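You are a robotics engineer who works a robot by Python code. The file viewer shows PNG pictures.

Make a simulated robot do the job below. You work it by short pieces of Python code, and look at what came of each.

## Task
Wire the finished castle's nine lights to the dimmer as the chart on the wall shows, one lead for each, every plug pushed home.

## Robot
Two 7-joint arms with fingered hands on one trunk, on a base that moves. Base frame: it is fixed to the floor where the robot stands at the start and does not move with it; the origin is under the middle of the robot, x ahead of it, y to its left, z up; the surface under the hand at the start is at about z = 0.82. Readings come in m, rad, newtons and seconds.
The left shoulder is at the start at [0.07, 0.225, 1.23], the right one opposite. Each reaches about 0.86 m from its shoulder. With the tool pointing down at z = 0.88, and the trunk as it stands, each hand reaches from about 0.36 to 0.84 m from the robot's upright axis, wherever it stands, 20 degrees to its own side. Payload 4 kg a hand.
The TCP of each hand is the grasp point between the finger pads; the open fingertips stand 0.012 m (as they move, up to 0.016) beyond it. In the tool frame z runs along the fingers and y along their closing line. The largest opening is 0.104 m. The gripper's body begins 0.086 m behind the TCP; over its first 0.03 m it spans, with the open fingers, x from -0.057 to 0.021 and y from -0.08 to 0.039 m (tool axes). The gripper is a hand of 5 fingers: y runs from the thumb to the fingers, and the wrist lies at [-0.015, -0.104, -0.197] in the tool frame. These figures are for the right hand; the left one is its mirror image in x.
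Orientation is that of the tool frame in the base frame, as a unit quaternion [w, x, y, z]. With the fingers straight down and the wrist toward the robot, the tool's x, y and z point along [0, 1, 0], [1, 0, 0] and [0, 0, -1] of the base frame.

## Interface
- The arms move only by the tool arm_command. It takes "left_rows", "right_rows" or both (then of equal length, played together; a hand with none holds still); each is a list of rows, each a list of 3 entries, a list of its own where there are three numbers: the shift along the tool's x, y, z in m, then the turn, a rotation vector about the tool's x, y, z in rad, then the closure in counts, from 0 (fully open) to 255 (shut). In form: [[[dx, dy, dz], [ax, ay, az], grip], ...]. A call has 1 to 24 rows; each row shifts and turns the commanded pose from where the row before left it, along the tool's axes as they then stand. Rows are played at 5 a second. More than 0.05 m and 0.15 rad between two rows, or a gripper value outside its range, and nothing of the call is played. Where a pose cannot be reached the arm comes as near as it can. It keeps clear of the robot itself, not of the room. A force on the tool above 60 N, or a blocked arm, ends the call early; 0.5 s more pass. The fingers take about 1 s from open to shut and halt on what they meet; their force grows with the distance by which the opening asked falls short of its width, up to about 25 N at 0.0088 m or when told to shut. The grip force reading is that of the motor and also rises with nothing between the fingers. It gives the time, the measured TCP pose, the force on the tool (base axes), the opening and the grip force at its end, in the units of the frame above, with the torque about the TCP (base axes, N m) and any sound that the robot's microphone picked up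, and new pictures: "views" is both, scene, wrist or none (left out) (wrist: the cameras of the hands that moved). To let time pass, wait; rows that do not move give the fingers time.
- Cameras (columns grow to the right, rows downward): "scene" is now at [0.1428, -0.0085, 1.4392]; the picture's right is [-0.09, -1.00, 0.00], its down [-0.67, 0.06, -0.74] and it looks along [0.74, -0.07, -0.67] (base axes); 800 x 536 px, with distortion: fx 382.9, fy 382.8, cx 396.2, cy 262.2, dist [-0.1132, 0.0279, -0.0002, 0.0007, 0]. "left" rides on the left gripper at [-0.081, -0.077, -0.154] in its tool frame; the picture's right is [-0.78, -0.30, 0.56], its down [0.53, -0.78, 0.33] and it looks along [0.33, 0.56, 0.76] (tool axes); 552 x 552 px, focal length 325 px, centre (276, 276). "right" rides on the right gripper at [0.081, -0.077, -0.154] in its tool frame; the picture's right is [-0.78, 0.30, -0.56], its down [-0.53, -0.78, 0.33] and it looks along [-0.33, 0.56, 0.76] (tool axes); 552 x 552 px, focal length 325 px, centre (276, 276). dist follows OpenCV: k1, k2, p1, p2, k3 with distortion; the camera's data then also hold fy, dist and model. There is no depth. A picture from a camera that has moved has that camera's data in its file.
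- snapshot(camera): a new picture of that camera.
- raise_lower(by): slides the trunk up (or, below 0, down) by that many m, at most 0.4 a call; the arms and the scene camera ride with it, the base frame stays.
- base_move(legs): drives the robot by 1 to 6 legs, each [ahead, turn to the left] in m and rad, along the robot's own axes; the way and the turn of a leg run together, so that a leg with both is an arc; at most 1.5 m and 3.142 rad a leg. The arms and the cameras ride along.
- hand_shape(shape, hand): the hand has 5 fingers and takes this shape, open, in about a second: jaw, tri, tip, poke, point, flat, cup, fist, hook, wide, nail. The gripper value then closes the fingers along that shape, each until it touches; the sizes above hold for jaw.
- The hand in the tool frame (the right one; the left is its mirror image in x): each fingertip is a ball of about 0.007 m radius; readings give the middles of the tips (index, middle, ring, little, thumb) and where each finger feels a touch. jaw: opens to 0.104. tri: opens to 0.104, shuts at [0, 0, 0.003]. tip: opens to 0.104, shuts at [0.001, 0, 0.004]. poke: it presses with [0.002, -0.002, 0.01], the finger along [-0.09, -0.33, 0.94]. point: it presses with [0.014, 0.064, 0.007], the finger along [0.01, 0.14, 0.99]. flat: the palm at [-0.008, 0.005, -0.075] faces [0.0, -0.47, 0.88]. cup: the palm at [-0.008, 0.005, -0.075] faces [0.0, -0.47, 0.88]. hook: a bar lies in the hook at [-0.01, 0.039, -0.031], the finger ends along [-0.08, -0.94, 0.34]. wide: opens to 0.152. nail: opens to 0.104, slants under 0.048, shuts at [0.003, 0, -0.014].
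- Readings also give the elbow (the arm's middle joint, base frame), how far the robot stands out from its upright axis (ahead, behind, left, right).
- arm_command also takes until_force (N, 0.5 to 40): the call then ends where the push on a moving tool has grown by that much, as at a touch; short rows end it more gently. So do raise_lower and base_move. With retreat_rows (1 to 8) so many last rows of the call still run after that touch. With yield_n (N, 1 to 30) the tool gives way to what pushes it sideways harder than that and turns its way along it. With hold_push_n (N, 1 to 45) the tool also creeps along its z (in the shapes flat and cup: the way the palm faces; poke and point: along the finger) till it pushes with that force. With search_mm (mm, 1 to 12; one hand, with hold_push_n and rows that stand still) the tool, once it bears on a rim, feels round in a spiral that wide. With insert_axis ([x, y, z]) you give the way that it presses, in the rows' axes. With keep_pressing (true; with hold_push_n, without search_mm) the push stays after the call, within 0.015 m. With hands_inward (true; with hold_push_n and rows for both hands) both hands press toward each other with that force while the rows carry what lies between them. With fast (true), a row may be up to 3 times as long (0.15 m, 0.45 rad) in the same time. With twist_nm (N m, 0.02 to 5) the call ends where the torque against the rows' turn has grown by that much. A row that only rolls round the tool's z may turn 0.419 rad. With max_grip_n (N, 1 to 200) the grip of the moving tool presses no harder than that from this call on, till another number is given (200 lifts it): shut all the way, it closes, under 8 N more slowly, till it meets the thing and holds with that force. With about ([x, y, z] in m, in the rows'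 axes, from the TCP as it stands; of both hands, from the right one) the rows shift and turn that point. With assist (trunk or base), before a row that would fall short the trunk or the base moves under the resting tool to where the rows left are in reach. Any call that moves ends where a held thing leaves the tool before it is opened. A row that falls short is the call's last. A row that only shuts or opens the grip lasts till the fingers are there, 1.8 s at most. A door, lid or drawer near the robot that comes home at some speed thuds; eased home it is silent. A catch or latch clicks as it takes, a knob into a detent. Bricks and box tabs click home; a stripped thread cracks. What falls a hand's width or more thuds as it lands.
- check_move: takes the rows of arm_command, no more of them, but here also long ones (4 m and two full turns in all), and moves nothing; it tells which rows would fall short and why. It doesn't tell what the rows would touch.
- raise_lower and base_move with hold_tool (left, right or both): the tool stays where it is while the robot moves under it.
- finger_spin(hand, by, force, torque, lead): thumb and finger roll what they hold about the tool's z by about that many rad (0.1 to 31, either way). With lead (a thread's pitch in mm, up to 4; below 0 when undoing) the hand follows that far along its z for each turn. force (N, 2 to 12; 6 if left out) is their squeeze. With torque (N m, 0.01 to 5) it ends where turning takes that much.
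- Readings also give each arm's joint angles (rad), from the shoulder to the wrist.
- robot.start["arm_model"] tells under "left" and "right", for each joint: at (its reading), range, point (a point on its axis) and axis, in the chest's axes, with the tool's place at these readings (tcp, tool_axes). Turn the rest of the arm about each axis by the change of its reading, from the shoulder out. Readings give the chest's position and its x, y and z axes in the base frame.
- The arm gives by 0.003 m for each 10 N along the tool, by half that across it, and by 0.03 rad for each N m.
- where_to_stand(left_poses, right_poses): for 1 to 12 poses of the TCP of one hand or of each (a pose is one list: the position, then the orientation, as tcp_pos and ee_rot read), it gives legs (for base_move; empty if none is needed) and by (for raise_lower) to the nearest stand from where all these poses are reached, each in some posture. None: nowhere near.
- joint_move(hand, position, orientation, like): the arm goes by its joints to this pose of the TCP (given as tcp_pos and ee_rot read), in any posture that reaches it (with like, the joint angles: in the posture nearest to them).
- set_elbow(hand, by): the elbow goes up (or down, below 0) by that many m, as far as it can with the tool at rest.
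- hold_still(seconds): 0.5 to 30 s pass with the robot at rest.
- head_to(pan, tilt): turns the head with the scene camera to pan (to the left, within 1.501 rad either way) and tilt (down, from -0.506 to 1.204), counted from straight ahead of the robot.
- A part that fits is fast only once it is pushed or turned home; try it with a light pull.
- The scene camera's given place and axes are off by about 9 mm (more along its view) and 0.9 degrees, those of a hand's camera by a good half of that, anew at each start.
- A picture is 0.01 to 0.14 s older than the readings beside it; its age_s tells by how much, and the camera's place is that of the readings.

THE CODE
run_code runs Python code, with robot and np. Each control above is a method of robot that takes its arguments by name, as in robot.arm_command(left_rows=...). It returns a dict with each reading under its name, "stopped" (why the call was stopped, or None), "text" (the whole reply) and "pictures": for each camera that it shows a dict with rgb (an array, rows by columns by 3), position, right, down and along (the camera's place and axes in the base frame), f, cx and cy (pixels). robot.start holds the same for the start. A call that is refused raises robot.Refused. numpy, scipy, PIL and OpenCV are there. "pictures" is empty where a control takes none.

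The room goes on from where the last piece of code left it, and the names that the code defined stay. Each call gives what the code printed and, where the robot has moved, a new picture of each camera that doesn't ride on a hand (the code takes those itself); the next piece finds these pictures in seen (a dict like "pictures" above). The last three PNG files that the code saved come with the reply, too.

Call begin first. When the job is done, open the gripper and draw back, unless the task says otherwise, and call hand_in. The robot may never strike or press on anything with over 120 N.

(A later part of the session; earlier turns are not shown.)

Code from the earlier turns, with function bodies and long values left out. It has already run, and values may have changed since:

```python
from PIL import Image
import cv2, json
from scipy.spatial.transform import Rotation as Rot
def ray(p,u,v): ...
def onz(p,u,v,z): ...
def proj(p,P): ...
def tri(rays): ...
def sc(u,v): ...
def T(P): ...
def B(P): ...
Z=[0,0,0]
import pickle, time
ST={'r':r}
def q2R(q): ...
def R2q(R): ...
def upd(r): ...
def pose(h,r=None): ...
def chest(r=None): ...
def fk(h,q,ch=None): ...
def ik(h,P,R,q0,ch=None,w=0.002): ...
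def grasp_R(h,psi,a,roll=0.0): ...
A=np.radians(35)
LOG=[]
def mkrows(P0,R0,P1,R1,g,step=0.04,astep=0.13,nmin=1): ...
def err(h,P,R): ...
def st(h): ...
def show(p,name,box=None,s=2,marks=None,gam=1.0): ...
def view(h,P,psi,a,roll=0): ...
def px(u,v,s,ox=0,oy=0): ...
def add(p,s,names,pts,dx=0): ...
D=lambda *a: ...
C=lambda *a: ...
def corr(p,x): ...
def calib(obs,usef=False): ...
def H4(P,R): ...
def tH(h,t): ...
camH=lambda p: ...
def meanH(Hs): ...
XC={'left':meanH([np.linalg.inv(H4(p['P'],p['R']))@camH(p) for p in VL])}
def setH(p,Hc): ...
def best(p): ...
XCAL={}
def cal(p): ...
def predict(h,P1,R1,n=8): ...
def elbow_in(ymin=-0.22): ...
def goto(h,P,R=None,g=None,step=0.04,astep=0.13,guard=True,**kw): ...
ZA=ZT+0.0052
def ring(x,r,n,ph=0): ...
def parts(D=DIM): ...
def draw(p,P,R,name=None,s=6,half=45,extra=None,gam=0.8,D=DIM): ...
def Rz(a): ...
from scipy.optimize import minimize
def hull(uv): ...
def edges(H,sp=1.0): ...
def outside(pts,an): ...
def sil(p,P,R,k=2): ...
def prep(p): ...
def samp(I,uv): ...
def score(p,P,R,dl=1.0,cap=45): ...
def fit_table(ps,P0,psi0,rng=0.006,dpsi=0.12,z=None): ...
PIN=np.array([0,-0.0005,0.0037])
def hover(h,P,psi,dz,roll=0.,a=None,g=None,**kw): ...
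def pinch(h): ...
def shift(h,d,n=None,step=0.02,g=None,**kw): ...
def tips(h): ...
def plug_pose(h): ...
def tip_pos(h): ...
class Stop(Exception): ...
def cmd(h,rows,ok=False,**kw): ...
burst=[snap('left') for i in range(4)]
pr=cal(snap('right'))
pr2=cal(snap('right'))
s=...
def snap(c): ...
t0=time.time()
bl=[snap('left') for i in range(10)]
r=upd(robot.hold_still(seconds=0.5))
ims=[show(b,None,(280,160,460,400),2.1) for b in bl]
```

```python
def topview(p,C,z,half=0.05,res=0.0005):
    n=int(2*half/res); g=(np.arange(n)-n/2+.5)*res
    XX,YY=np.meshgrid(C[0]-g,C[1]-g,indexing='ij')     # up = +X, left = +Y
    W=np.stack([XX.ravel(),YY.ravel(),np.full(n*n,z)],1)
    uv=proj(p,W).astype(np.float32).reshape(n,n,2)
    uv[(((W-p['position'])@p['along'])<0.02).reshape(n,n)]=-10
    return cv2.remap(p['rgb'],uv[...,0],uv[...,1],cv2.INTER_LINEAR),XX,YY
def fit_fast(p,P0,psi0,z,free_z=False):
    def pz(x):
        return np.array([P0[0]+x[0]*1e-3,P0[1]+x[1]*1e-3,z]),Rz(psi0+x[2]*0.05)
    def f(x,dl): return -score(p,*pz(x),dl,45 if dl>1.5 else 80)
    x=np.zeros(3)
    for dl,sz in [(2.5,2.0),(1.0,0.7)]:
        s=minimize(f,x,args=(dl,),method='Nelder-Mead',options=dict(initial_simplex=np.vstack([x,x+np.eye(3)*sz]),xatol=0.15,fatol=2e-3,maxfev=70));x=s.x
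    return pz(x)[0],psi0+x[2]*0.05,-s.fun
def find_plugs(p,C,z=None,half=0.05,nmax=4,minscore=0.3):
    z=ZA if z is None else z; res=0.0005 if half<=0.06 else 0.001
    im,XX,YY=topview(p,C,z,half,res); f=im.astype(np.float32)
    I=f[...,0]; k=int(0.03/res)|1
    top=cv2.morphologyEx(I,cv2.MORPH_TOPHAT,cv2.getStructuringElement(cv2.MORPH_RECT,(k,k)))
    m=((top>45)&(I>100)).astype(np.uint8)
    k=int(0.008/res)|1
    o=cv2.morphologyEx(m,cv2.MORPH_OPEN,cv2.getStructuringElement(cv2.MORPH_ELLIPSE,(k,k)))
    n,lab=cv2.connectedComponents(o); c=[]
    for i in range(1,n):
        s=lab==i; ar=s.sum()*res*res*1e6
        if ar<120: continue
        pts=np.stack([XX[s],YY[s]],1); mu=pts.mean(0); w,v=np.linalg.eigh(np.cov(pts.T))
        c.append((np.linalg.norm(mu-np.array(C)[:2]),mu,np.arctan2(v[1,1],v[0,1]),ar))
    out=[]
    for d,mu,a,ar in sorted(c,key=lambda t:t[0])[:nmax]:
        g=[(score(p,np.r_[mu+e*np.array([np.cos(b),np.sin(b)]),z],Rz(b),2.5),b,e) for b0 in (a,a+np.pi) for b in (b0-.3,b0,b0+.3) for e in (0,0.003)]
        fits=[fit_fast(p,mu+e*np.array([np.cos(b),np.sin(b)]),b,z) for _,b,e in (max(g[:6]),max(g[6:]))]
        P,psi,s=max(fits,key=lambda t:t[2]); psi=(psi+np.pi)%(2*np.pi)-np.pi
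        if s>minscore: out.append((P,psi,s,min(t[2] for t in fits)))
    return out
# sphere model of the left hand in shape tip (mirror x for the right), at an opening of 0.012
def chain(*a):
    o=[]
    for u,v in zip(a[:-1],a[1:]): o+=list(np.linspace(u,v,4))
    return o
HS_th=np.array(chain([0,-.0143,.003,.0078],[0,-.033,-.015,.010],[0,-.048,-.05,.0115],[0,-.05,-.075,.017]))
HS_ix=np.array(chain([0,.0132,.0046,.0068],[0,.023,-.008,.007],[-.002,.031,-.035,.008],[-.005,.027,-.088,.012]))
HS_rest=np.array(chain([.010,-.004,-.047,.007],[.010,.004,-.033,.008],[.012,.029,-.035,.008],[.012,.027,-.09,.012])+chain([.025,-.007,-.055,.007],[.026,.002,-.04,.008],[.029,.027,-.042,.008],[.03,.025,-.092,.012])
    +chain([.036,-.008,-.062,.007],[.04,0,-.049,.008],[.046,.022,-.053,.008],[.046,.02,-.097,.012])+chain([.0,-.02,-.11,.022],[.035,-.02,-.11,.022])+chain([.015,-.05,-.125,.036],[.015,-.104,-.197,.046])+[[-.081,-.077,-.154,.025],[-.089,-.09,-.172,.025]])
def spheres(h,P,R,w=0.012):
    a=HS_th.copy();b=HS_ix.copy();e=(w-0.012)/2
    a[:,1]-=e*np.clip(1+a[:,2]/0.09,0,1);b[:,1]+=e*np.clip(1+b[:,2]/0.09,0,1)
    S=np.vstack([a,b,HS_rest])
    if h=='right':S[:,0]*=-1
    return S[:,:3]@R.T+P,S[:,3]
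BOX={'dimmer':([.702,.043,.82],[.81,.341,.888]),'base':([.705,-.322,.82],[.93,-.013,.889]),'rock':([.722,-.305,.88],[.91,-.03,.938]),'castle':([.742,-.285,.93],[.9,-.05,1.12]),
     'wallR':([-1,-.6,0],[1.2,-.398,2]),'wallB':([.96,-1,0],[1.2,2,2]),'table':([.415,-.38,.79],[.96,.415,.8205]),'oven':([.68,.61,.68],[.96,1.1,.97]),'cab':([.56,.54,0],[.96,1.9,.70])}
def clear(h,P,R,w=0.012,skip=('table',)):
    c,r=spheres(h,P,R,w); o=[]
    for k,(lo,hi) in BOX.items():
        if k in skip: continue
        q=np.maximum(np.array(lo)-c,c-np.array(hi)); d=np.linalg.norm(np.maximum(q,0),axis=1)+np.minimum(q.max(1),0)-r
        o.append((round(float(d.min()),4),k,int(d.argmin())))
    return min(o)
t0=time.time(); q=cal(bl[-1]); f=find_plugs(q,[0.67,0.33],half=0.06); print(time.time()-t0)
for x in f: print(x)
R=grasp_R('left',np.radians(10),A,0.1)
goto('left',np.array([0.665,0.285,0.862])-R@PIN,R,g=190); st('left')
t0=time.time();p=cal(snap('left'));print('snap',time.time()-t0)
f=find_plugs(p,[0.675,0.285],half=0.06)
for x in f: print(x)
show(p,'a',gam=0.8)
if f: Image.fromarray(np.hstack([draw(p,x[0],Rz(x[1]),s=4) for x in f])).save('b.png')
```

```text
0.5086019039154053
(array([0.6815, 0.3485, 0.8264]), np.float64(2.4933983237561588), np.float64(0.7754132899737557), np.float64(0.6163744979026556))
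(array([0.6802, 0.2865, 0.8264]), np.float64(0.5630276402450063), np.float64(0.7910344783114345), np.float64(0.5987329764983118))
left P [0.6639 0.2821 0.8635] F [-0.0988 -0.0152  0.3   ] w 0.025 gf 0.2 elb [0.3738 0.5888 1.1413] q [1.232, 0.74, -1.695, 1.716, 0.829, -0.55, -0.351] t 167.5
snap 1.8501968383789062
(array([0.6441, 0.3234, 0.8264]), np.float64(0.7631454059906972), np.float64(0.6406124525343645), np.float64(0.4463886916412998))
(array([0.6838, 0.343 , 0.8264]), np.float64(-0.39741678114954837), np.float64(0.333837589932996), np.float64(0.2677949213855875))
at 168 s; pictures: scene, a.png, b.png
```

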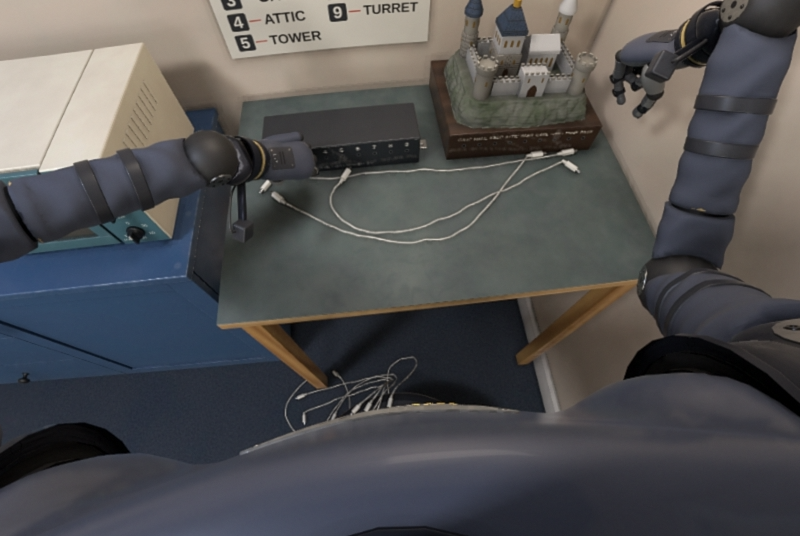

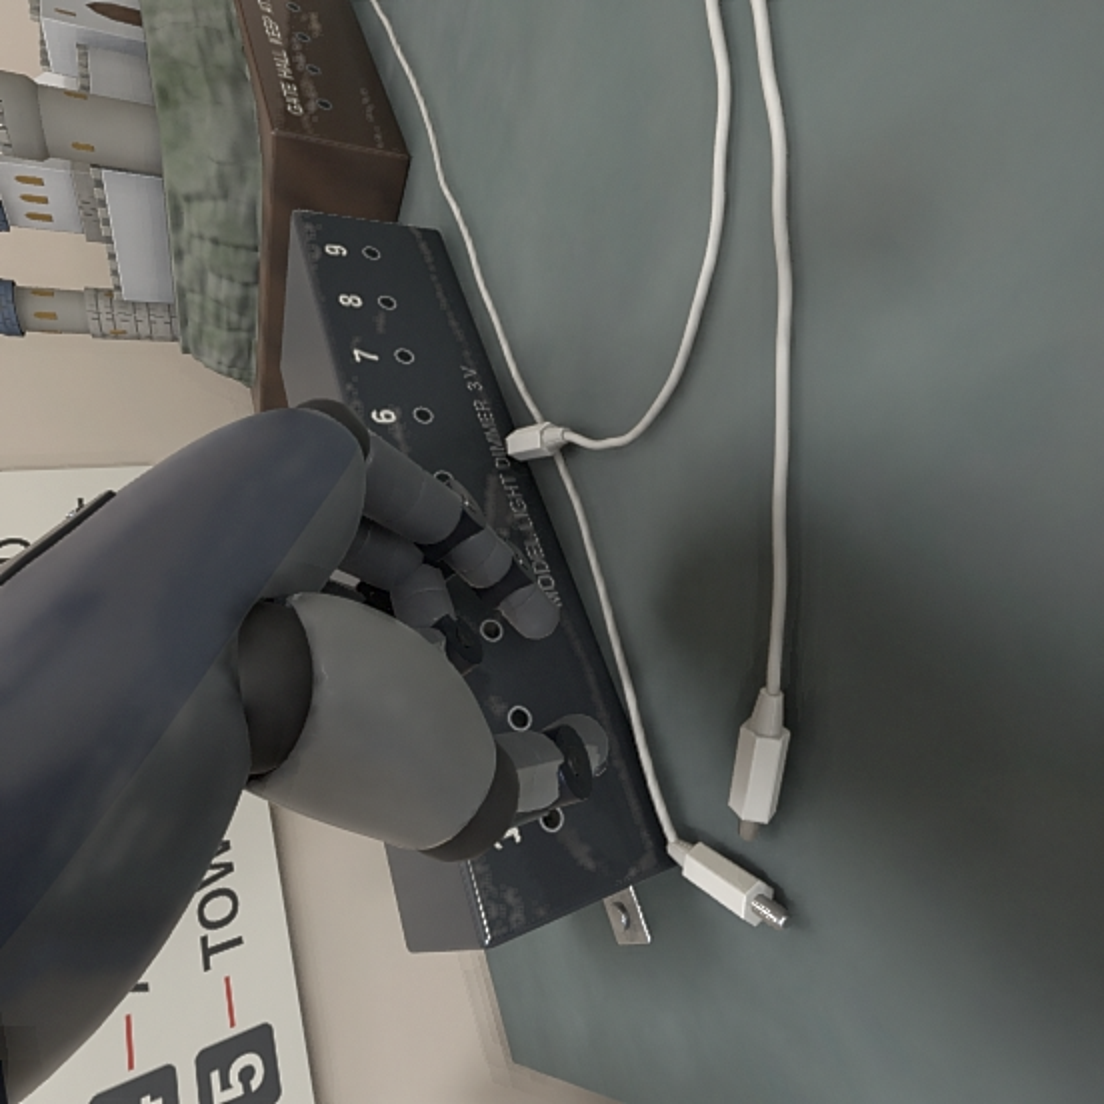

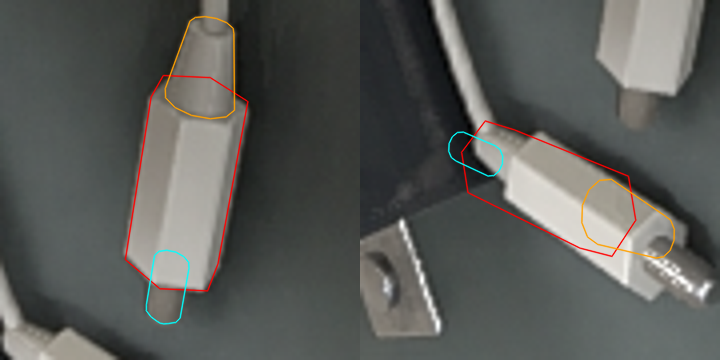

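```python
A=np.radians(40); ZP=0.8275
def wrap(a): return (a+np.pi)%(2*np.pi)-np.pi
def gpose(h,P,psi,z,roll=0.07,a=None):
    R=grasp_R(h,psi,A if a is None else a,roll); return np.array([P[0],P[1],z])-R@PIN,R
def catch(h,P,psi,tries=6,gopen=172,zp=None,hz=0.016,roll=0.07,a=None,half=0.05,tolp=0.012,tola=0.3,za=None,force=200):
    zp=ZP if zp is None else zp; hist=[]; P=np.array(P)
    for k in range(tries):
        p=cal(snap(h)); f=find_plugs(p,P,z=za,half=half,nmax=2,minscore=0.42)
        if not f:
            print('none seen'); hist.append((p,None)); continue
        f.sort(key=lambda x:np.linalg.norm(x[0][:2]-P[:2])+0.02*abs(wrap(x[1]-psi)))
        P,ps,s,_=f[0]; psi=psi+wrap(ps-psi); hist.append((p,(P,psi)))
        Pg,Rg=gpose(h,P,psi,zp,roll,a); P0,R0=pose(h); cl=clear(h,Pg,Rg,0.03)
        d=np.linalg.norm((Pg-P0)[:2]); ang=Rot.from_matrix(Rg@R0.T).magnitude()
        print(k,P,np.degrees(psi).round(0),round(s,2),'d',round(d,4),'ang',round(ang,2),cl)
        if cl[0]<0.0005: continue
        if d<tolp and ang<tola and P0[2]-Pg[2]<hz+0.006:
            Pm=Pg+[0,0,0.007]
            rows=mkrows(P0,R0,Pm,Rg,gopen,0.02,0.14)+mkrows(Pm,Rg,Pg,Rg,gopen,0.004)+[[Z,Z,255]]
            cmd(h,rows,max_grip_n=force); tips(h)
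            return True,hist
        goto(h,Pg+[0,0,hz],Rg,g=gopen,step=0.045,astep=0.145,guard=(h=='right'))
    return False,hist
def showhist(hist,name='a'):
    ims=[draw(p,x[0],Rz(x[1]),s=2.5,half=70) if x else cv2.resize(p['rgb'],(350,350)) for p,x in hist][-5:]
    Image.fromarray(np.hstack(ims)).save(name+'.png')
t0=time.time()
ok,hist=catch('left',[0.644,0.323,ZA],0.76)
showhist(hist)
if ok:
    p=cal(snap('left')); show(p,'b',(200,260,380,440),5,gam=0.8); print(pinch('left'))
print(time.time()-t0)
```

```text
0 [0.6392 0.327  0.8264] 44.0 0.58 d 0.0499 ang 0.6 (0.0377, 'dimmer', 55)
1 [0.6354 0.332  0.8264] 46.0 0.46 d 0.0056 ang 0.03 (0.0408, 'dimmer', 55)
left w 0.0047 gf 24.7 idx [-0.0006  0.0105  0.0036] th [ 0.0006 -0.0082  0.0018] touch [[-0.0017, 0.0066, 0.0057], None, None, None, [-0.0006, -0.0046, 0.0049]] F [ 2.0533 -1.5046  6.3   ]
[0.637  0.3303 0.8297]
63.666271924972534
at 176 s; pictures: scene, a.png, b.png
```

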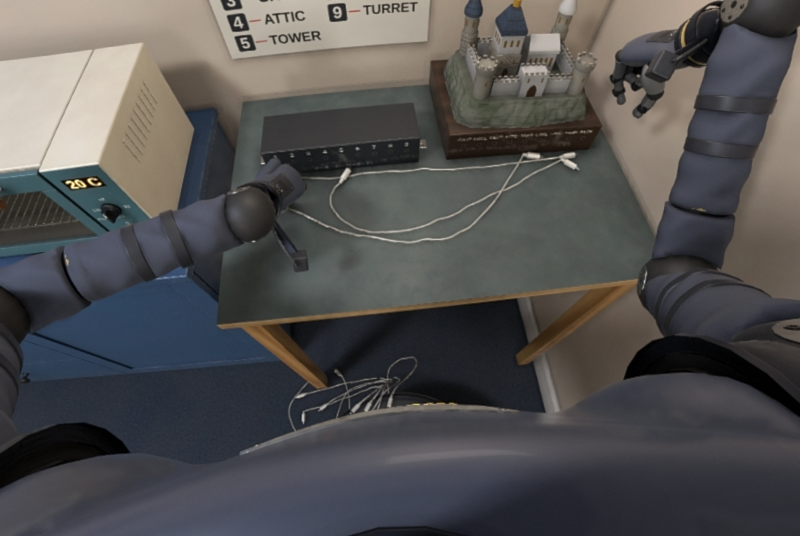

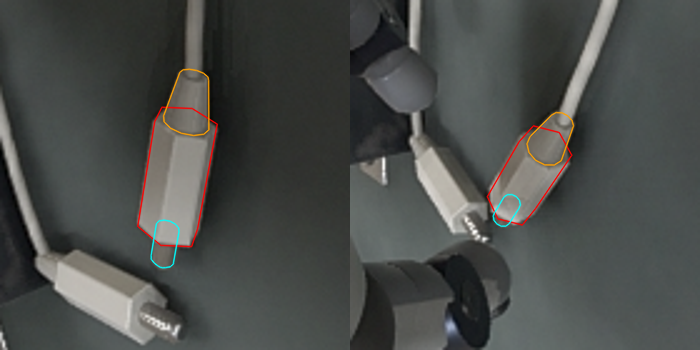

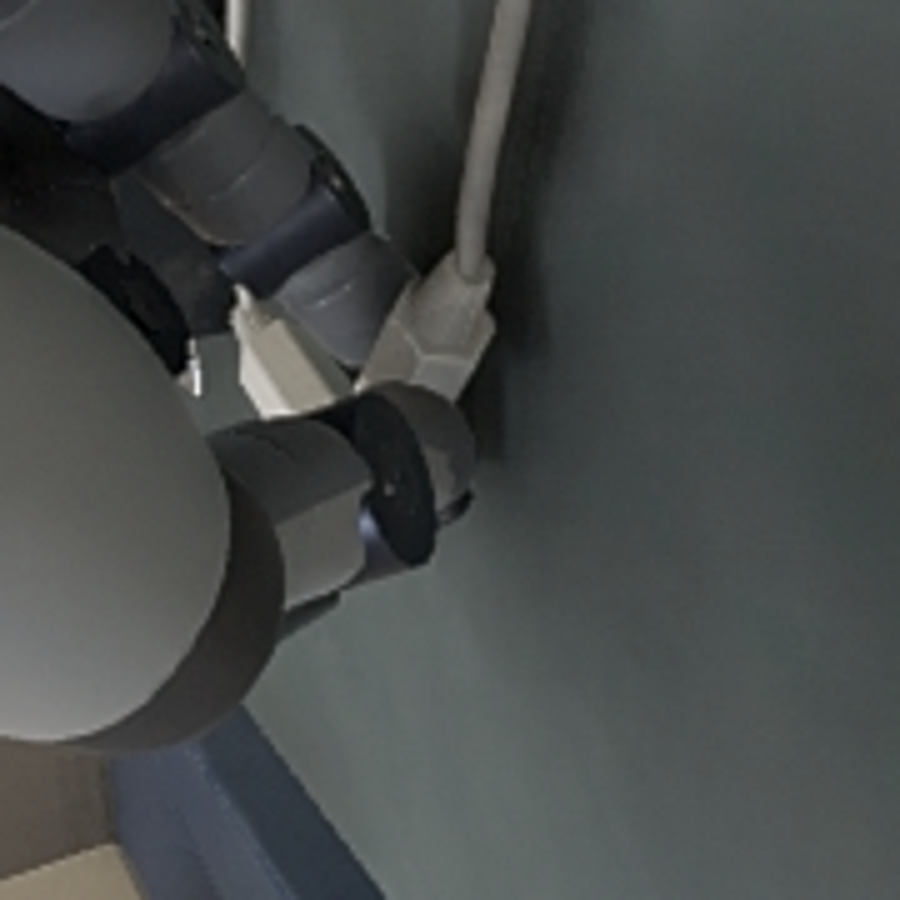

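```python
t0=time.time();h='left';ims=[];ims2=[]
for dz in [0.004,0.006,0]:
    shift(h,[0,0,dz],n=3); tips(h)
    p=cal(snap(h)); ims.append(show(p,None,(230,280,350,400),5,gam=0.8))
    ims2.append(show(snap('right'),None,(80,180,280,380),3,gam=0.8))
Image.fromarray(np.vstack([np.hstack(ims),np.hstack(ims2)])).save('a.png'); print(time.time()-t0)
```

```text
left w 0.0026 gf 24.6 idx [-0.0013  0.0099  0.0054] th [ 0.0005 -0.0075  0.0018] touch [[-0.002, 0.0063, 0.0052], None, None, None, [-0.0023, -0.004, 0.0039]] F [ 1.1481 -0.2277  2.2   ]
stopped in row 3 (left hand): the held thing left the tool; the commanded pose is now the measured one
Traceback (most recent call last):
  File "code37", line 4, in <module>
    shift(h,[0,0,dz],n=3); tips(h)
    ~~~~~^^^^^^^^^^^^^^^^
  File "code27", line 8, in shift
    P0,R0=pose(h); return cmd(h,mkrows(P0,R0,P0+np.array(d),R0,G[h] if g is None else g,step,nmin=n or 1),**kw)
                          ~~~^^^^^^^^^^^^^^^^^^^^^^^^^^^^^^^^^^^^^^^^^^^^^^^^^^^^^^^^^^^^^^^^^^^^^^^^^^^^^^^^^^
  File "code30", line 7, in cmd
    if 'left the tool' in r['stopped'] or not (ok or 'until_force' in kw or 'search_mm' in kw): print(r['stopped']); raise Stop(r['stopped'])
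                                                                                                                     ^^^^^^^^^^^^^^^^^^^^^^^^
Stop: stopped in row 3 (left hand): the held thing left the tool; the commanded pose is now the measured one
at 182 s; pictures: scene
```

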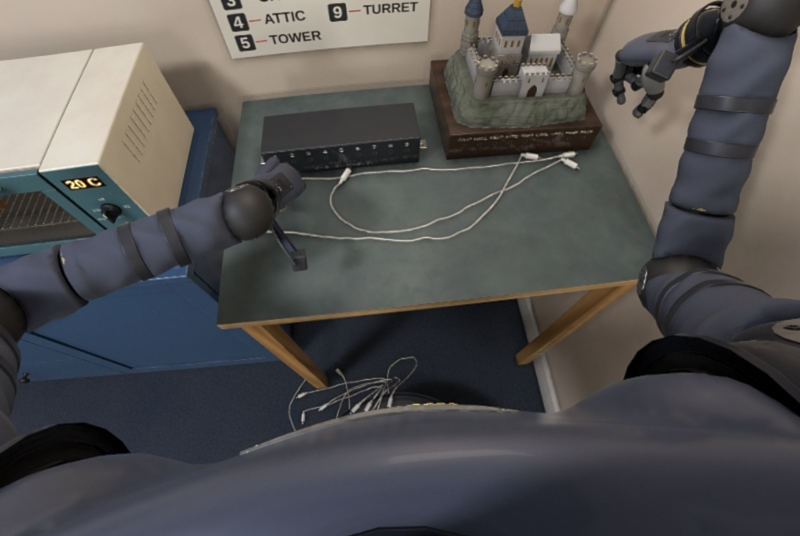

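```python
t0=time.time()
h='left'
shift(h,[0,0,0.025])
upd(robot.hand_shape(shape='nail',hand=h))
PINS={'tip':np.array([0,-0.0005,0.0037]),'nail':np.array([-0.0027,-0.0005,-0.0143])}
def pinv(h):
    v=PINS[ST['r'][h+'_shape']].copy()
    if h=='right': v[0]*=-1
    return v
def pinch(h): P,R=pose(h); return P+R@pinv(h)
def gpose(h,P,psi,z,roll=0.0,a=None):
    R=grasp_R(h,psi,A if a is None else a,roll); return np.array([P[0],P[1],z])-R@pinv(h),R
HS={'tip':(HS_th,HS_ix),'nail':(np.array(chain([-.003,-.0137,-.015,.0083],[-.003,-.043,-.0195,.011],[0,-.058,-.058,.0115],[0,-.054,-.08,.017])),np.array(chain([-.0025,.0127,-.0138,.007],[-.0025,.032,-.015,.007],[-.003,.048,-.037,.008],[-.005,.027,-.088,.012])))}
def spheres(h,P,R,w=0.012,shape=None):
    a,b=[x.copy() for x in HS[shape or ST['r'][h+'_shape']]];e=(w-0.012)/2
    a[:,1]-=e*np.clip(1+a[:,2]/0.09,0,1);b[:,1]+=e*np.clip(1+b[:,2]/0.09,0,1)
    S=np.vstack([a,b,HS_rest])
    if h=='right':S[:,0]*=-1
    return S[:,:3]@R.T+P,S[:,3]
A=np.radians(33)
Pg,Rg=gpose(h,[0.60,0.33],np.radians(70),0.875)
goto(h,Pg,Rg,g=182,guard=False); tips(h)
p=cal(snap(h)); f=find_plugs(p,[0.59,0.33],half=0.08)
for x in f: print(x)
show(p,'a',gam=0.8); print(time.time()-t0)
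```

```text
left w 0.035 gf 6.4 idx [-0.0012  0.023  -0.0146] th [-0.0025 -0.0227 -0.0158] touch None F [-0.1367 -0.4258  0.5   ]
(array([0.5273, 0.3499, 0.8264]), np.float64(1.829717032606542), np.float64(0.6391176658736666), np.float64(0.4984718148721472))
42.417224645614624
at 188 s; pictures: scene, a.png
```

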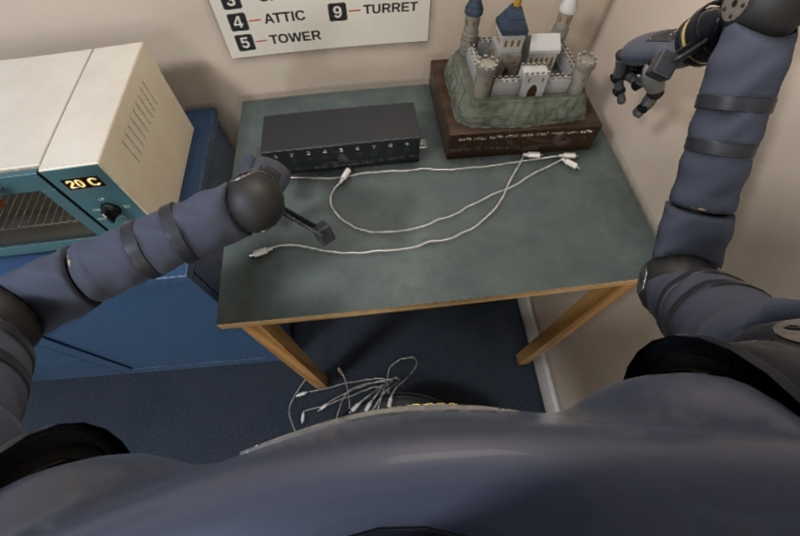

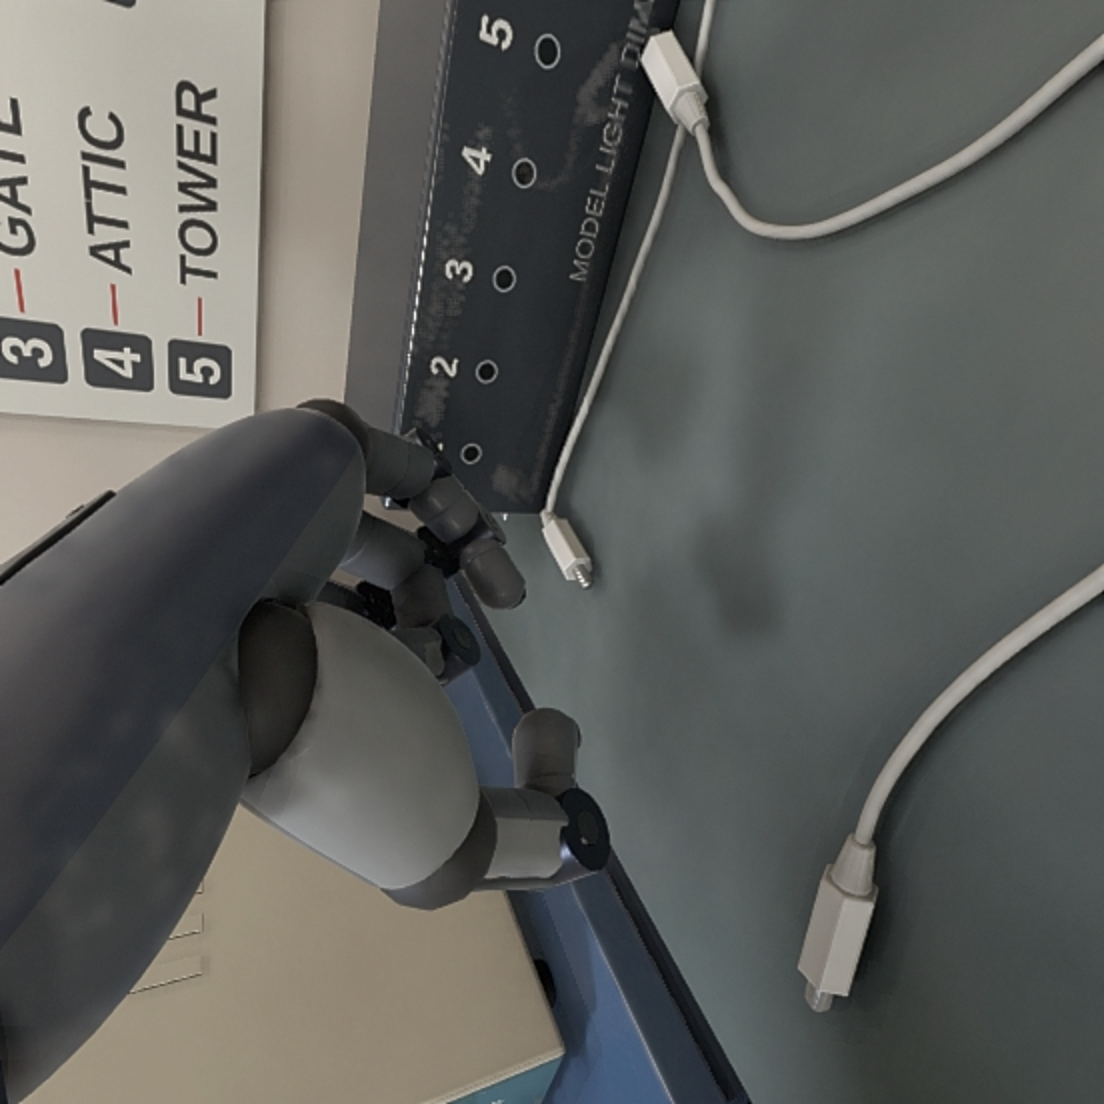

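```python
t0=time.time()
ok,hist=catch('left',[0.527,0.35,ZA],1.83,gopen=182,zp=0.8285,roll=0.0,force=5,half=0.06)
showhist(hist); ims=[]
if ok:
    print(pinch(h)); ims.append(show(cal(snap('left')),None,(220,270,340,390),5,gam=0.8))
    shift(h,[0,0,0.008],n=2); tips(h); ims.append(show(cal(snap('left')),None,(220,270,340,390),5,gam=0.8))
    cmd(h,[[Z,Z,255]]*2,max_grip_n=12); tips(h); ims.append(show(cal(snap('left')),None,(220,270,340,390),5,gam=0.8))
    Image.fromarray(np.hstack(ims)).save('b.png')
print(time.time()-t0)
```

```text
0 [0.5671 0.341  0.8264] 82.0 0.6 d 0.038 ang 0.2 (0.0754, 'dimmer', 19)
1 [0.5734 0.3335 0.8264] 76.0 0.62 d 0.0116 ang 0.1 (0.0714, 'dimmer', 19)
left w 0.0072 gf 4.0 idx [-0.0028  0.009  -0.0128] th [-0.0025 -0.0132 -0.0149] touch [[-0.0025, 0.0044, -0.0089], None, None, None, [-0.0016, -0.0077, -0.0121]] F [ 0.6235 -0.1062  2.2   ]
[0.574  0.3336 0.8274]
left w 0.0063 gf 3.1 idx [-0.004   0.0094 -0.0127] th [-0.0025 -0.0132 -0.0149] touch [[-0.0017, 0.0036, -0.0099], None, None, None, [-0.0032, -0.0075, -0.0124]] F [-0.2434  0.266  -0.5   ]
left w 0.0069 gf 6.0 idx [-0.004   0.0094 -0.0127] th [-0.0025 -0.0132 -0.0149] touch [[-0.0008, 0.0039, -0.0106], None, None, None, [-0.0022, -0.0079, -0.0129]] F [ 0.0836  0.1141 -0.1   ]
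59.223291873931885
at 198 s; pictures: scene, a.png, b.png
```

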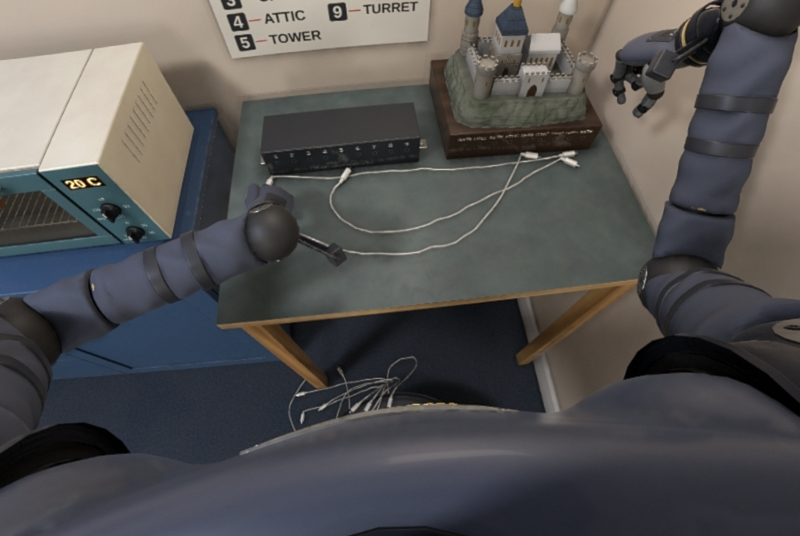

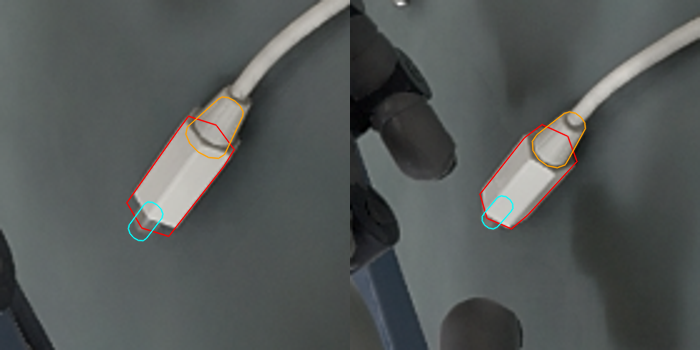

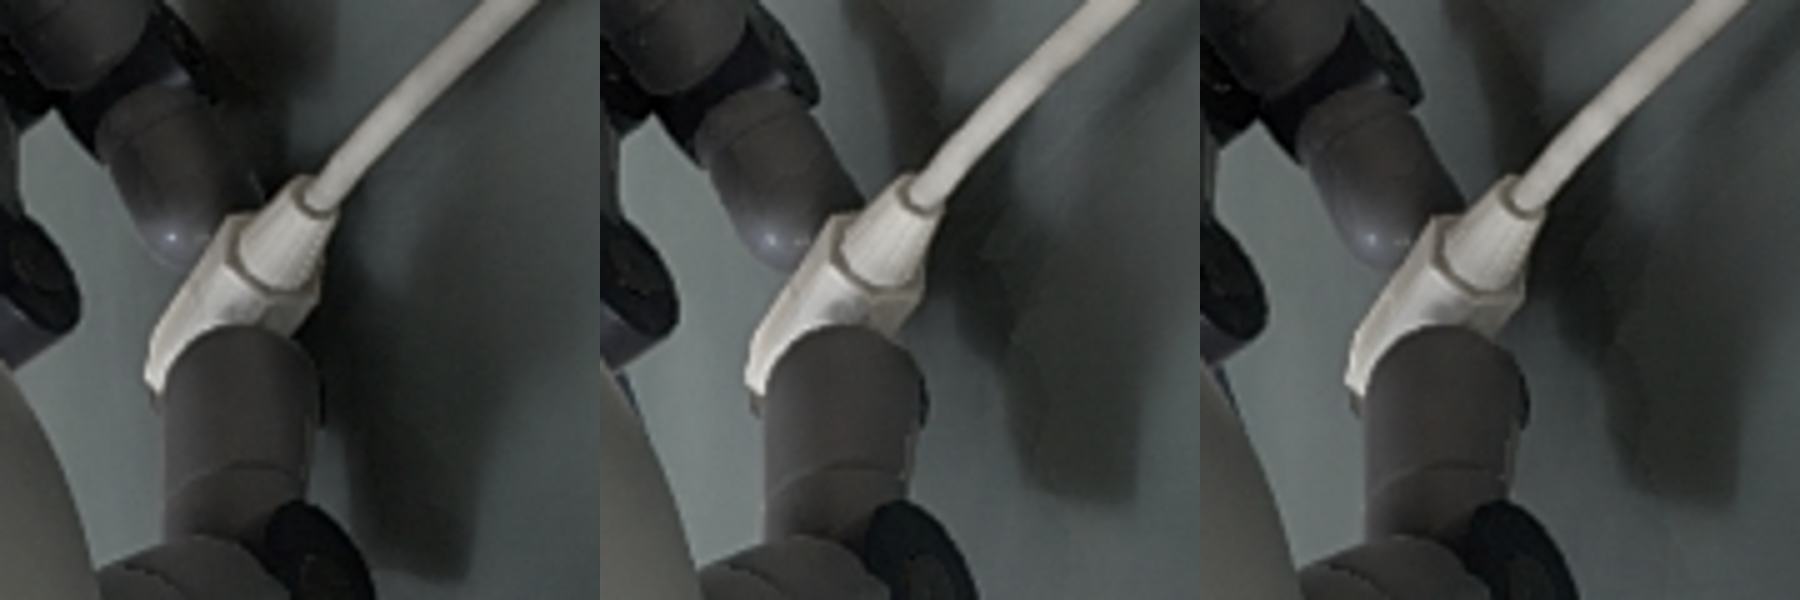

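```python
t0=time.time();ims=[]
for f_ in [12,18,200]:
    cmd(h,[[Z,Z,255]]*5,max_grip_n=f_); tips(h); ims.append(show(cal(snap('left')),None,(220,270,340,390),5,gam=0.8))
Image.fromarray(np.hstack(ims)).save('b.png')
print(time.time()-t0)
```

```text
left w 0.0071 gf 5.2 idx [-0.0036  0.0091 -0.0133] th [-0.0025 -0.0132 -0.0149] touch [[-0.0011, 0.0044, -0.009], None, None, None, [-0.0033, -0.0077, -0.012]] F [-0.441   0.2355  0.8   ]
left w 0.0065 gf 8.7 idx [-0.0036  0.0091 -0.0133] th [-0.0025 -0.0132 -0.0149] touch [[-0.0003, 0.0042, -0.0086], None, None, None, [-0.0021, -0.0075, -0.0111]] F [-0.2434  0.266  -0.5   ]
left w 0.0059 gf 11.7 idx [-0.0036  0.0091 -0.0133] th [-0.0038 -0.0132 -0.0155] touch [[-0.0004, 0.0023, -0.0091], None, None, None, [-0.0013, -0.0081, -0.0105]] F [1.3532 0.411  0.8   ]
39.08300518989563
at 205 s; pictures: scene, b.png
```

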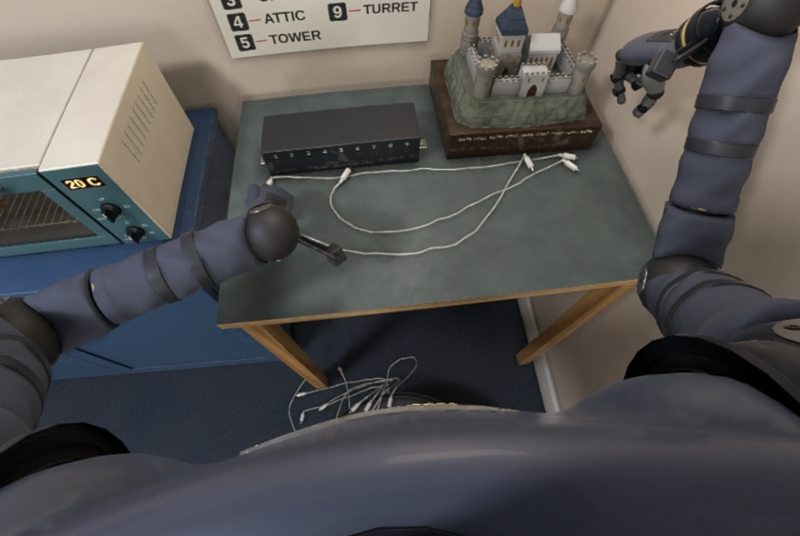

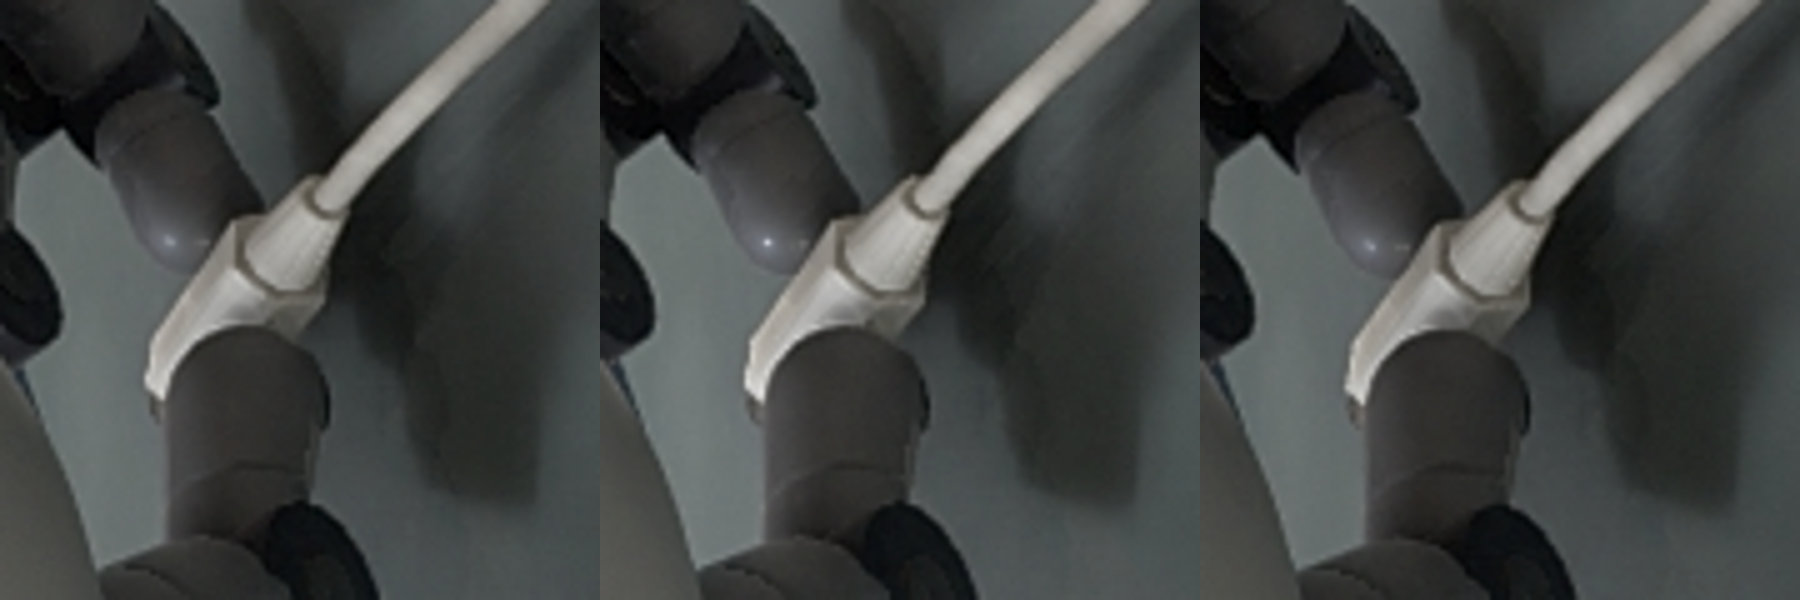

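```python
def nb_clear(h,shape,a,roll,nbs,back=0.013,w=0.014,tuck=0.0):
    R=grasp_R(h,0,a,roll); v=PINS[shape].copy(); v[0]*=(1 if h=='left' else -1)
    if shape=='nail': v[2]+=0.003
    P=np.array([-back,0,0])-R@v
    c,r=spheres(h,P,R,w,shape); o=[]
    for k in nbs:
        y=0.031*k
        for x0,x1,rad in [(-0.024,0,0.006),(-0.034,-0.024,0.004),(-0.055,-0.034,0.002)]:
            q=c-np.stack([np.clip(c[:,0],x0,x1),np.full(len(c),y),np.zeros(len(c))],1)
            o.append((np.linalg.norm(q,axis=1)-r-rad).min())
    q=np.stack([-c[:,0],c[:,2]-0.028],1); pan=(np.linalg.norm(np.maximum(q,0),axis=1)+np.minimum(q.max(1),0)-r).min()
    return round(min(o)*1e3,1),round(pan*1e3,1),round((c[:,2]-r).min()*1e3+40,1)
for shape in ['nail','tip']:
  for nbs in [(1,),(-1,),(2,-2),(1,2,-2),(-1,-2,2),(1,-1)]:
    print(shape,nbs,[(ro,nb_clear('left',shape,A,np.radians(ro),nbs)[0]) for ro in (-30,-20,-10,0,10,20,30,40)])
print(nb_clear('left','nail',A,0.,(3,)),nb_clear('left','nail',A,0.4,(3,)),nb_clear('left','nail',A,-0.4,(3,)))
def Rx(a): return Rot.from_euler('x',a).as_matrix()
def toolcam(p):
    q=dict(p);R,P=p['R'],p['P'];h=p['cam']
    q=corr(setH(q,XC[h]),XCAL[h]);return q     # camera in the tool frame
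def occ_w(h,q,pts):
    ft=np.array(ST['r'][h+'_fingertips'])[4]; sh=ST['r'][h+'_shape']
    c,r=spheres(h,np.zeros(3),np.eye(3),0.012); c=c[:12];r=r[:12]
    c=c+(ft-c[0])*np.linspace(1,0,12)[:,None]
    uv=proj(q,c); rr=r/((c-q['position'])@q['along'])*q['f']*1.1+1.5
    return uv,rr
def fit_hand(p,Pn,Rn,others=(),sp=(0.004,0.0012,0.0012),sa=0.15,x0=None,verbose=False):
    h=p['cam'];q=toolcam(p);prep(q);uv,rr=occ_w(h,q,None)
    def pz(x): return Pn+Rn@(x[:3]*1e-3),Rn@Rot.from_rotvec([0,x[3]*.05,x[4]*.05]).as_matrix()@Rx(x[5]*0.15)
    def f(x,dl):
        P,R=pz(x);pts,nn,w=sil(q,P,R)
        vis=np.clip((np.linalg.norm(pts[:,None]-uv[None],axis=2)-rr[None]).min(1)/1.5,0,1)
        c=np.tanh((samp(q['I'],pts-nn*dl)-samp(q['I'],pts+nn*dl))/(45 if dl>1.5 else 70))
        s=(w*vis*c).sum()/(w*vis).sum()
        for o,(Pt,Rt) in others: s+=0.6*score(o,Pt+Rt@P,Rt@R,dl*0.8,60)
        return -s+0.01*(((x[:3]*1e-3/np.array(sp))**2).sum()+((x[3:5]*.05/sa)**2).sum())
    out=[]
    for x in ([x0] if x0 is not None else [np.array([d,0,0,0,0,ro]) for d in (-3.,3.) for ro in (0,3.5)]):
        for dl,sz in [(2.2,1.5),(0.9,0.6)]:
            s=minimize(f,x,args=(dl,),method='Nelder-Mead',options=dict(initial_simplex=np.vstack([x,x+np.eye(6)*sz]),xatol=0.08,fatol=5e-4,maxfev=260));x=s.x
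        out.append((s.fun,x))
        if verbose: print(round(s.fun,3),x)
    s,x=min(out,key=lambda t:t[0])
    return (*pz(x),x,-s)
def nominal(h,a=None,roll=0.,drop=None):
    R=grasp_R(h,0,A if a is None else a,roll); ft=np.array(ST['r'][h+'_fingertips'])
    drop=(0.003 if ST['r'][h+'_shape']=='nail' else 0.) if drop is None else drop
    v=pinv(h); v[1]=(ft[0][1]+ft[4][1])/2+0.0004
    return v+R.T@np.array([0,0,-drop]),R.T
p=LOG[-1]; Pn,Rn=nominal(h); t0=time.time()
Pi,Ri,x,s=fit_hand(p,Pn,Rn,verbose=True); print(time.time()-t0,Pn,Pi)
Image.fromarray(np.hstack([draw(toolcam(p),Pn,Rn,s=8,half=45),draw(toolcam(p),Pi,Ri,s=8,half=45)])).save('a.png')
```

```text
nail (1,) [(-30, np.float64(-4.0)), (-20, np.float64(-9.3)), (-10, np.float64(-13.1)), (0, np.float64(-10.1)), (10, np.float64(-4.9)), (20, np.float64(0.5)), (30, np.float64(4.7)), (40, np.float64(8.9))]
nail (-1,) [(-30, np.float64(5.4)), (-20, np.float64(0.7)), (-10, np.float64(-4.0)), (0, np.float64(-9.0)), (10, np.float64(-9.5)), (20, np.float64(-5.0)), (30, np.float64(-1.3)), (40, np.float64(-6.5))]
nail (2, -2) [(-30, np.float64(-13.5)), (-20, np.float64(-6.6)), (-10, np.float64(-2.4)), (0, np.float64(2.9)), (10, np.float64(2.3)), (20, np.float64(-4.3)), (30, np.float64(-2.9)), (40, np.float64(-5.5))]
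nail (1, 2, -2) [(-30, np.float64(-13.5)), (-20, np.float64(-9.3)), (-10, np.float64(-13.1)), (0, np.float64(-10.1)), (10, np.float64(-4.9)), (20, np.float64(-4.3)), (30, np.float64(-2.9)), (40, np.float64(-5.5))]
nail (-1, -2, 2) [(-30, np.float64(-13.5)), (-20, np.float64(-6.6)), (-10, np.float64(-4.0)), (0, np.float64(-9.0)), (10, np.float64(-9.5)), (20, np.float64(-5.0)), (30, np.float64(-2.9)), (40, np.float64(-6.5))]
nail (1, -1) [(-30, np.float64(-4.0)), (-20, np.float64(-9.3)), (-10, np.float64(-13.1)), (0, np.float64(-10.1)), (10, np.float64(-9.5)), (20, np.float64(-5.0)), (30, np.float64(-1.3)), (40, np.float64(-6.5))]
tip (1,) [(-30, np.float64(-10.4)), (-20, np.float64(-13.3)), (-10, np.float64(-9.0)), (0, np.float64(-3.9)), (10, np.float64(0.0)), (20, np.float64(3.6)), (30, np.float64(6.3)), (40, np.float64(8.6))]
tip (-1,) [(-30, np.float64(6.3)), (-20, np.float64(4.6)), (-10, np.float64(2.0)), (0, np.float64(-1.3)), (10, np.float64(-5.4)), (20, np.float64(-8.2)), (30, np.float64(-11.6)), (40, np.float64(-8.9))]
tip (2, -2) [(-30, np.float64(-3.4)), (-20, np.float64(4.7)), (-10, np.float64(11.2)), (0, np.float64(16.7)), (10, np.float64(21.2)), (20, np.float64(15.9)), (30, np.float64(9.7)), (40, np.float64(4.0))]
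tip (1, 2, -2) [(-30, np.float64(-10.4)), (-20, np.float64(-13.3)), (-10, np.float64(-9.0)), (0, np.float64(-3.9)), (10, np.float64(0.0)), (20, np.float64(3.6)), (30, np.float64(6.3)), (40, np.float64(4.0))]
tip (-1, -2, 2) [(-30, np.float64(-3.4)), (-20, np.float64(4.6)), (-10, np.float64(2.0)), (0, np.float64(-1.3)), (10, np.float64(-5.4)), (20, np.float64(-8.2)), (30, np.float64(-11.6)), (40, np.float64(-8.9))]
tip (1, -1) [(-30, np.float64(-10.4)), (-20, np.float64(-13.3)), (-10, np.float64(-9.0)), (0, np.float64(-3.9)), (10, np.float64(-5.4)), (20, np.float64(-8.2)), (30, np.float64(-11.6)), (40, np.float64(-8.9))]
(np.float64(31.2), np.float64(4.6), np.float64(34.6)) (np.float64(43.3), np.float64(-4.7), np.float64(23.0)) (np.float64(12.7), np.float64(2.6), np.float64(18.3))
-0.659 [ 2.6603  0.7571 -0.2791 -1.2502 -0.1705  2.8088]
-0.534 [ 2.7701  0.9281  0.0448  0.9284 -3.0649  3.5709]
-0.651 [ 3.6017  0.6558 -0.5772 -1.6489  0.5556  2.044 ]
-0.659 [ 3.0266  0.5446 -0.4889 -1.2952 -0.1041  2.7809]
0.8083882331848145 [-0.0043 -0.0016 -0.0118] [-0.0021 -0.0022 -0.0097]
at 205 s; pictures: a.png
```

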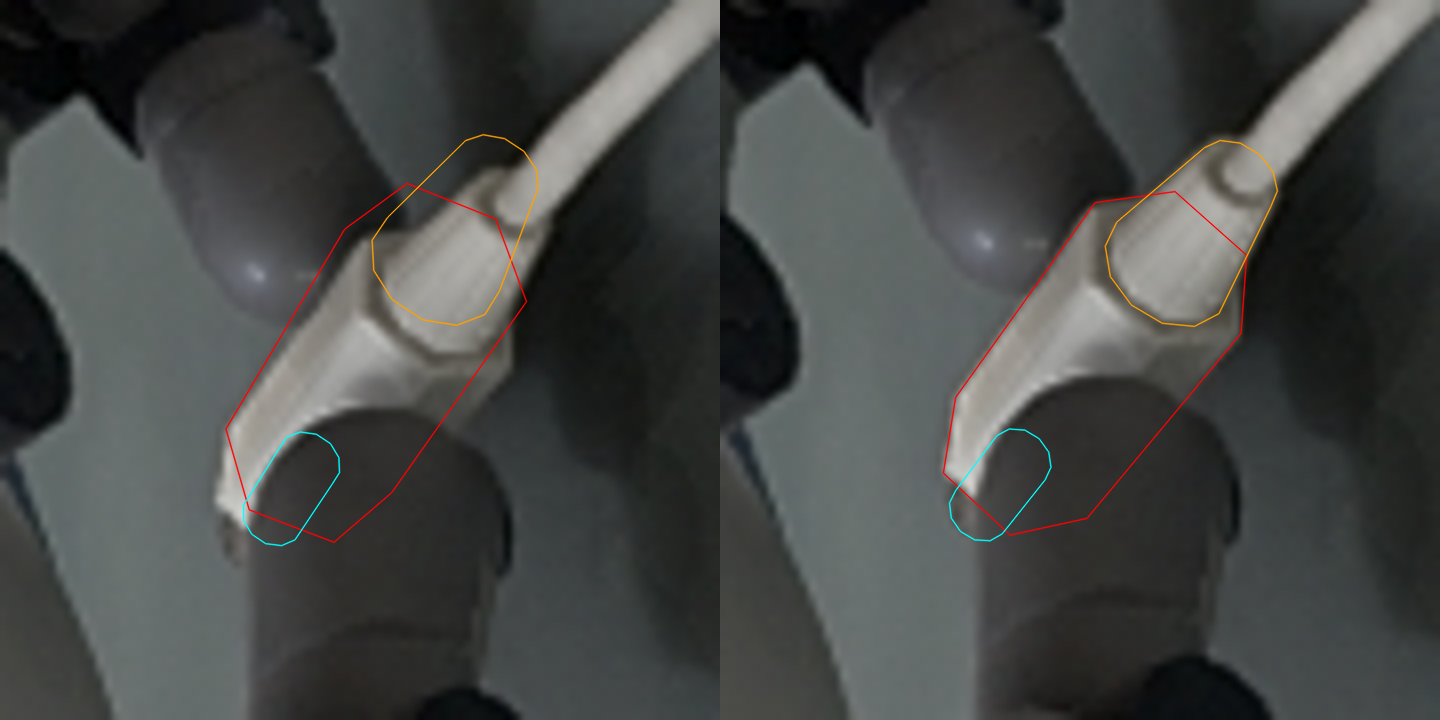

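```python
from functools import lru_cache
NAMES=['GATE','HALL','KEEP','ATTIC','YARD','CAVE','TURRET','TOWER','PATH']
CHART={1:'KEEP',2:'CAVE',3:'GATE',4:'ATTIC',5:'TOWER',6:'HALL',7:'PATH',8:'YARD',9:'TURRET'}
MAP={d:NAMES.index(n)+1 for d,n in CHART.items()}; print(MAP)
def cost(i,S):
    l,r=i-1 in S,i+1 in S
    if l and r: return 2.0
    if not l and not r: return 0.05*((i-2 in S)+(i+2 in S))
    return 0.8 if ((i+2 if l else i-2) in S) else 0.3
@lru_cache(None)
def dp(S):
    if len(S)==9: return [(0,())]
    out=[]
    for d in range(1,10):
        if d in S: continue
        a,b=cost(d,S),cost(MAP[d],{MAP[k] for k in S})
        for c,o in dp(S|{d}): out.append((round(a+b+c,2),((d,MAP[d],a,b),)+o))
    return sorted(out)[:8]
for c,o in dp(frozenset()): print(c,o)
```

```text
{1: 3, 2: 6, 3: 1, 4: 4, 5: 8, 6: 2, 7: 9, 8: 5, 9: 7}
8.15 ((2, 6, 0.0, 0.0), (8, 5, 0.0, 0.3), (4, 4, 0.05, 0.3), (1, 3, 0.3, 0.3), (9, 7, 0.3, 0.3), (5, 8, 0.3, 0.3), (6, 2, 0.8, 0.3), (3, 1, 2.0, 0.3), (7, 9, 2.0, 0.3))
8.15 ((2, 6, 0.0, 0.0), (8, 5, 0.0, 0.3), (4, 4, 0.05, 0.3), (1, 3, 0.3, 0.3), (9, 7, 0.3, 0.3), (5, 8, 0.3, 0.3), (6, 2, 0.8, 0.3), (7, 9, 2.0, 0.3), (3, 1, 2.0, 0.3))
8.15 ((2, 6, 0.0, 0.0), (8, 5, 0.0, 0.3), (4, 4, 0.05, 0.3), (1, 3, 0.3, 0.3), (9, 7, 0.3, 0.3), (5, 8, 0.3, 0.3), (7, 9, 0.8, 0.3), (6, 2, 2.0, 0.3), (3, 1, 2.0, 0.3))
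8.15 ((2, 6, 0.0, 0.0), (8, 5, 0.0, 0.3), (4, 4, 0.05, 0.3), (9, 7, 0.3, 0.3), (1, 3, 0.3, 0.3), (5, 8, 0.3, 0.3), (6, 2, 0.8, 0.3), (3, 1, 2.0, 0.3), (7, 9, 2.0, 0.3))
8.15 ((2, 6, 0.0, 0.0), (8, 5, 0.0, 0.3), (4, 4, 0.05, 0.3), (9, 7, 0.3, 0.3), (1, 3, 0.3, 0.3), (5, 8, 0.3, 0.3), (6, 2, 0.8, 0.3), (7, 9, 2.0, 0.3), (3, 1, 2.0, 0.3))
8.15 ((2, 6, 0.0, 0.0), (8, 5, 0.0, 0.3), (4, 4, 0.05, 0.3), (9, 7, 0.3, 0.3), (1, 3, 0.3, 0.3), (5, 8, 0.3, 0.3), (7, 9, 0.8, 0.3), (6, 2, 2.0, 0.3), (3, 1, 2.0, 0.3))
8.15 ((2, 6, 0.0, 0.0), (8, 5, 0.0, 0.3), (4, 4, 0.05, 0.3), (9, 7, 0.3, 0.3), (5, 8, 0.3, 0.3), (1, 3, 0.3, 0.3), (6, 2, 0.8, 0.3), (3, 1, 2.0, 0.3), (7, 9, 2.0, 0.3))
8.15 ((2, 6, 0.0, 0.0), (8, 5, 0.0, 0.3), (4, 4, 0.05, 0.3), (9, 7, 0.3, 0.3), (5, 8, 0.3, 0.3), (1, 3, 0.3, 0.3), (6, 2, 0.8, 0.3), (7, 9, 2.0, 0.3), (3, 1, 2.0, 0.3))
at 205 s; pictures: none, as the robot has not moved
```

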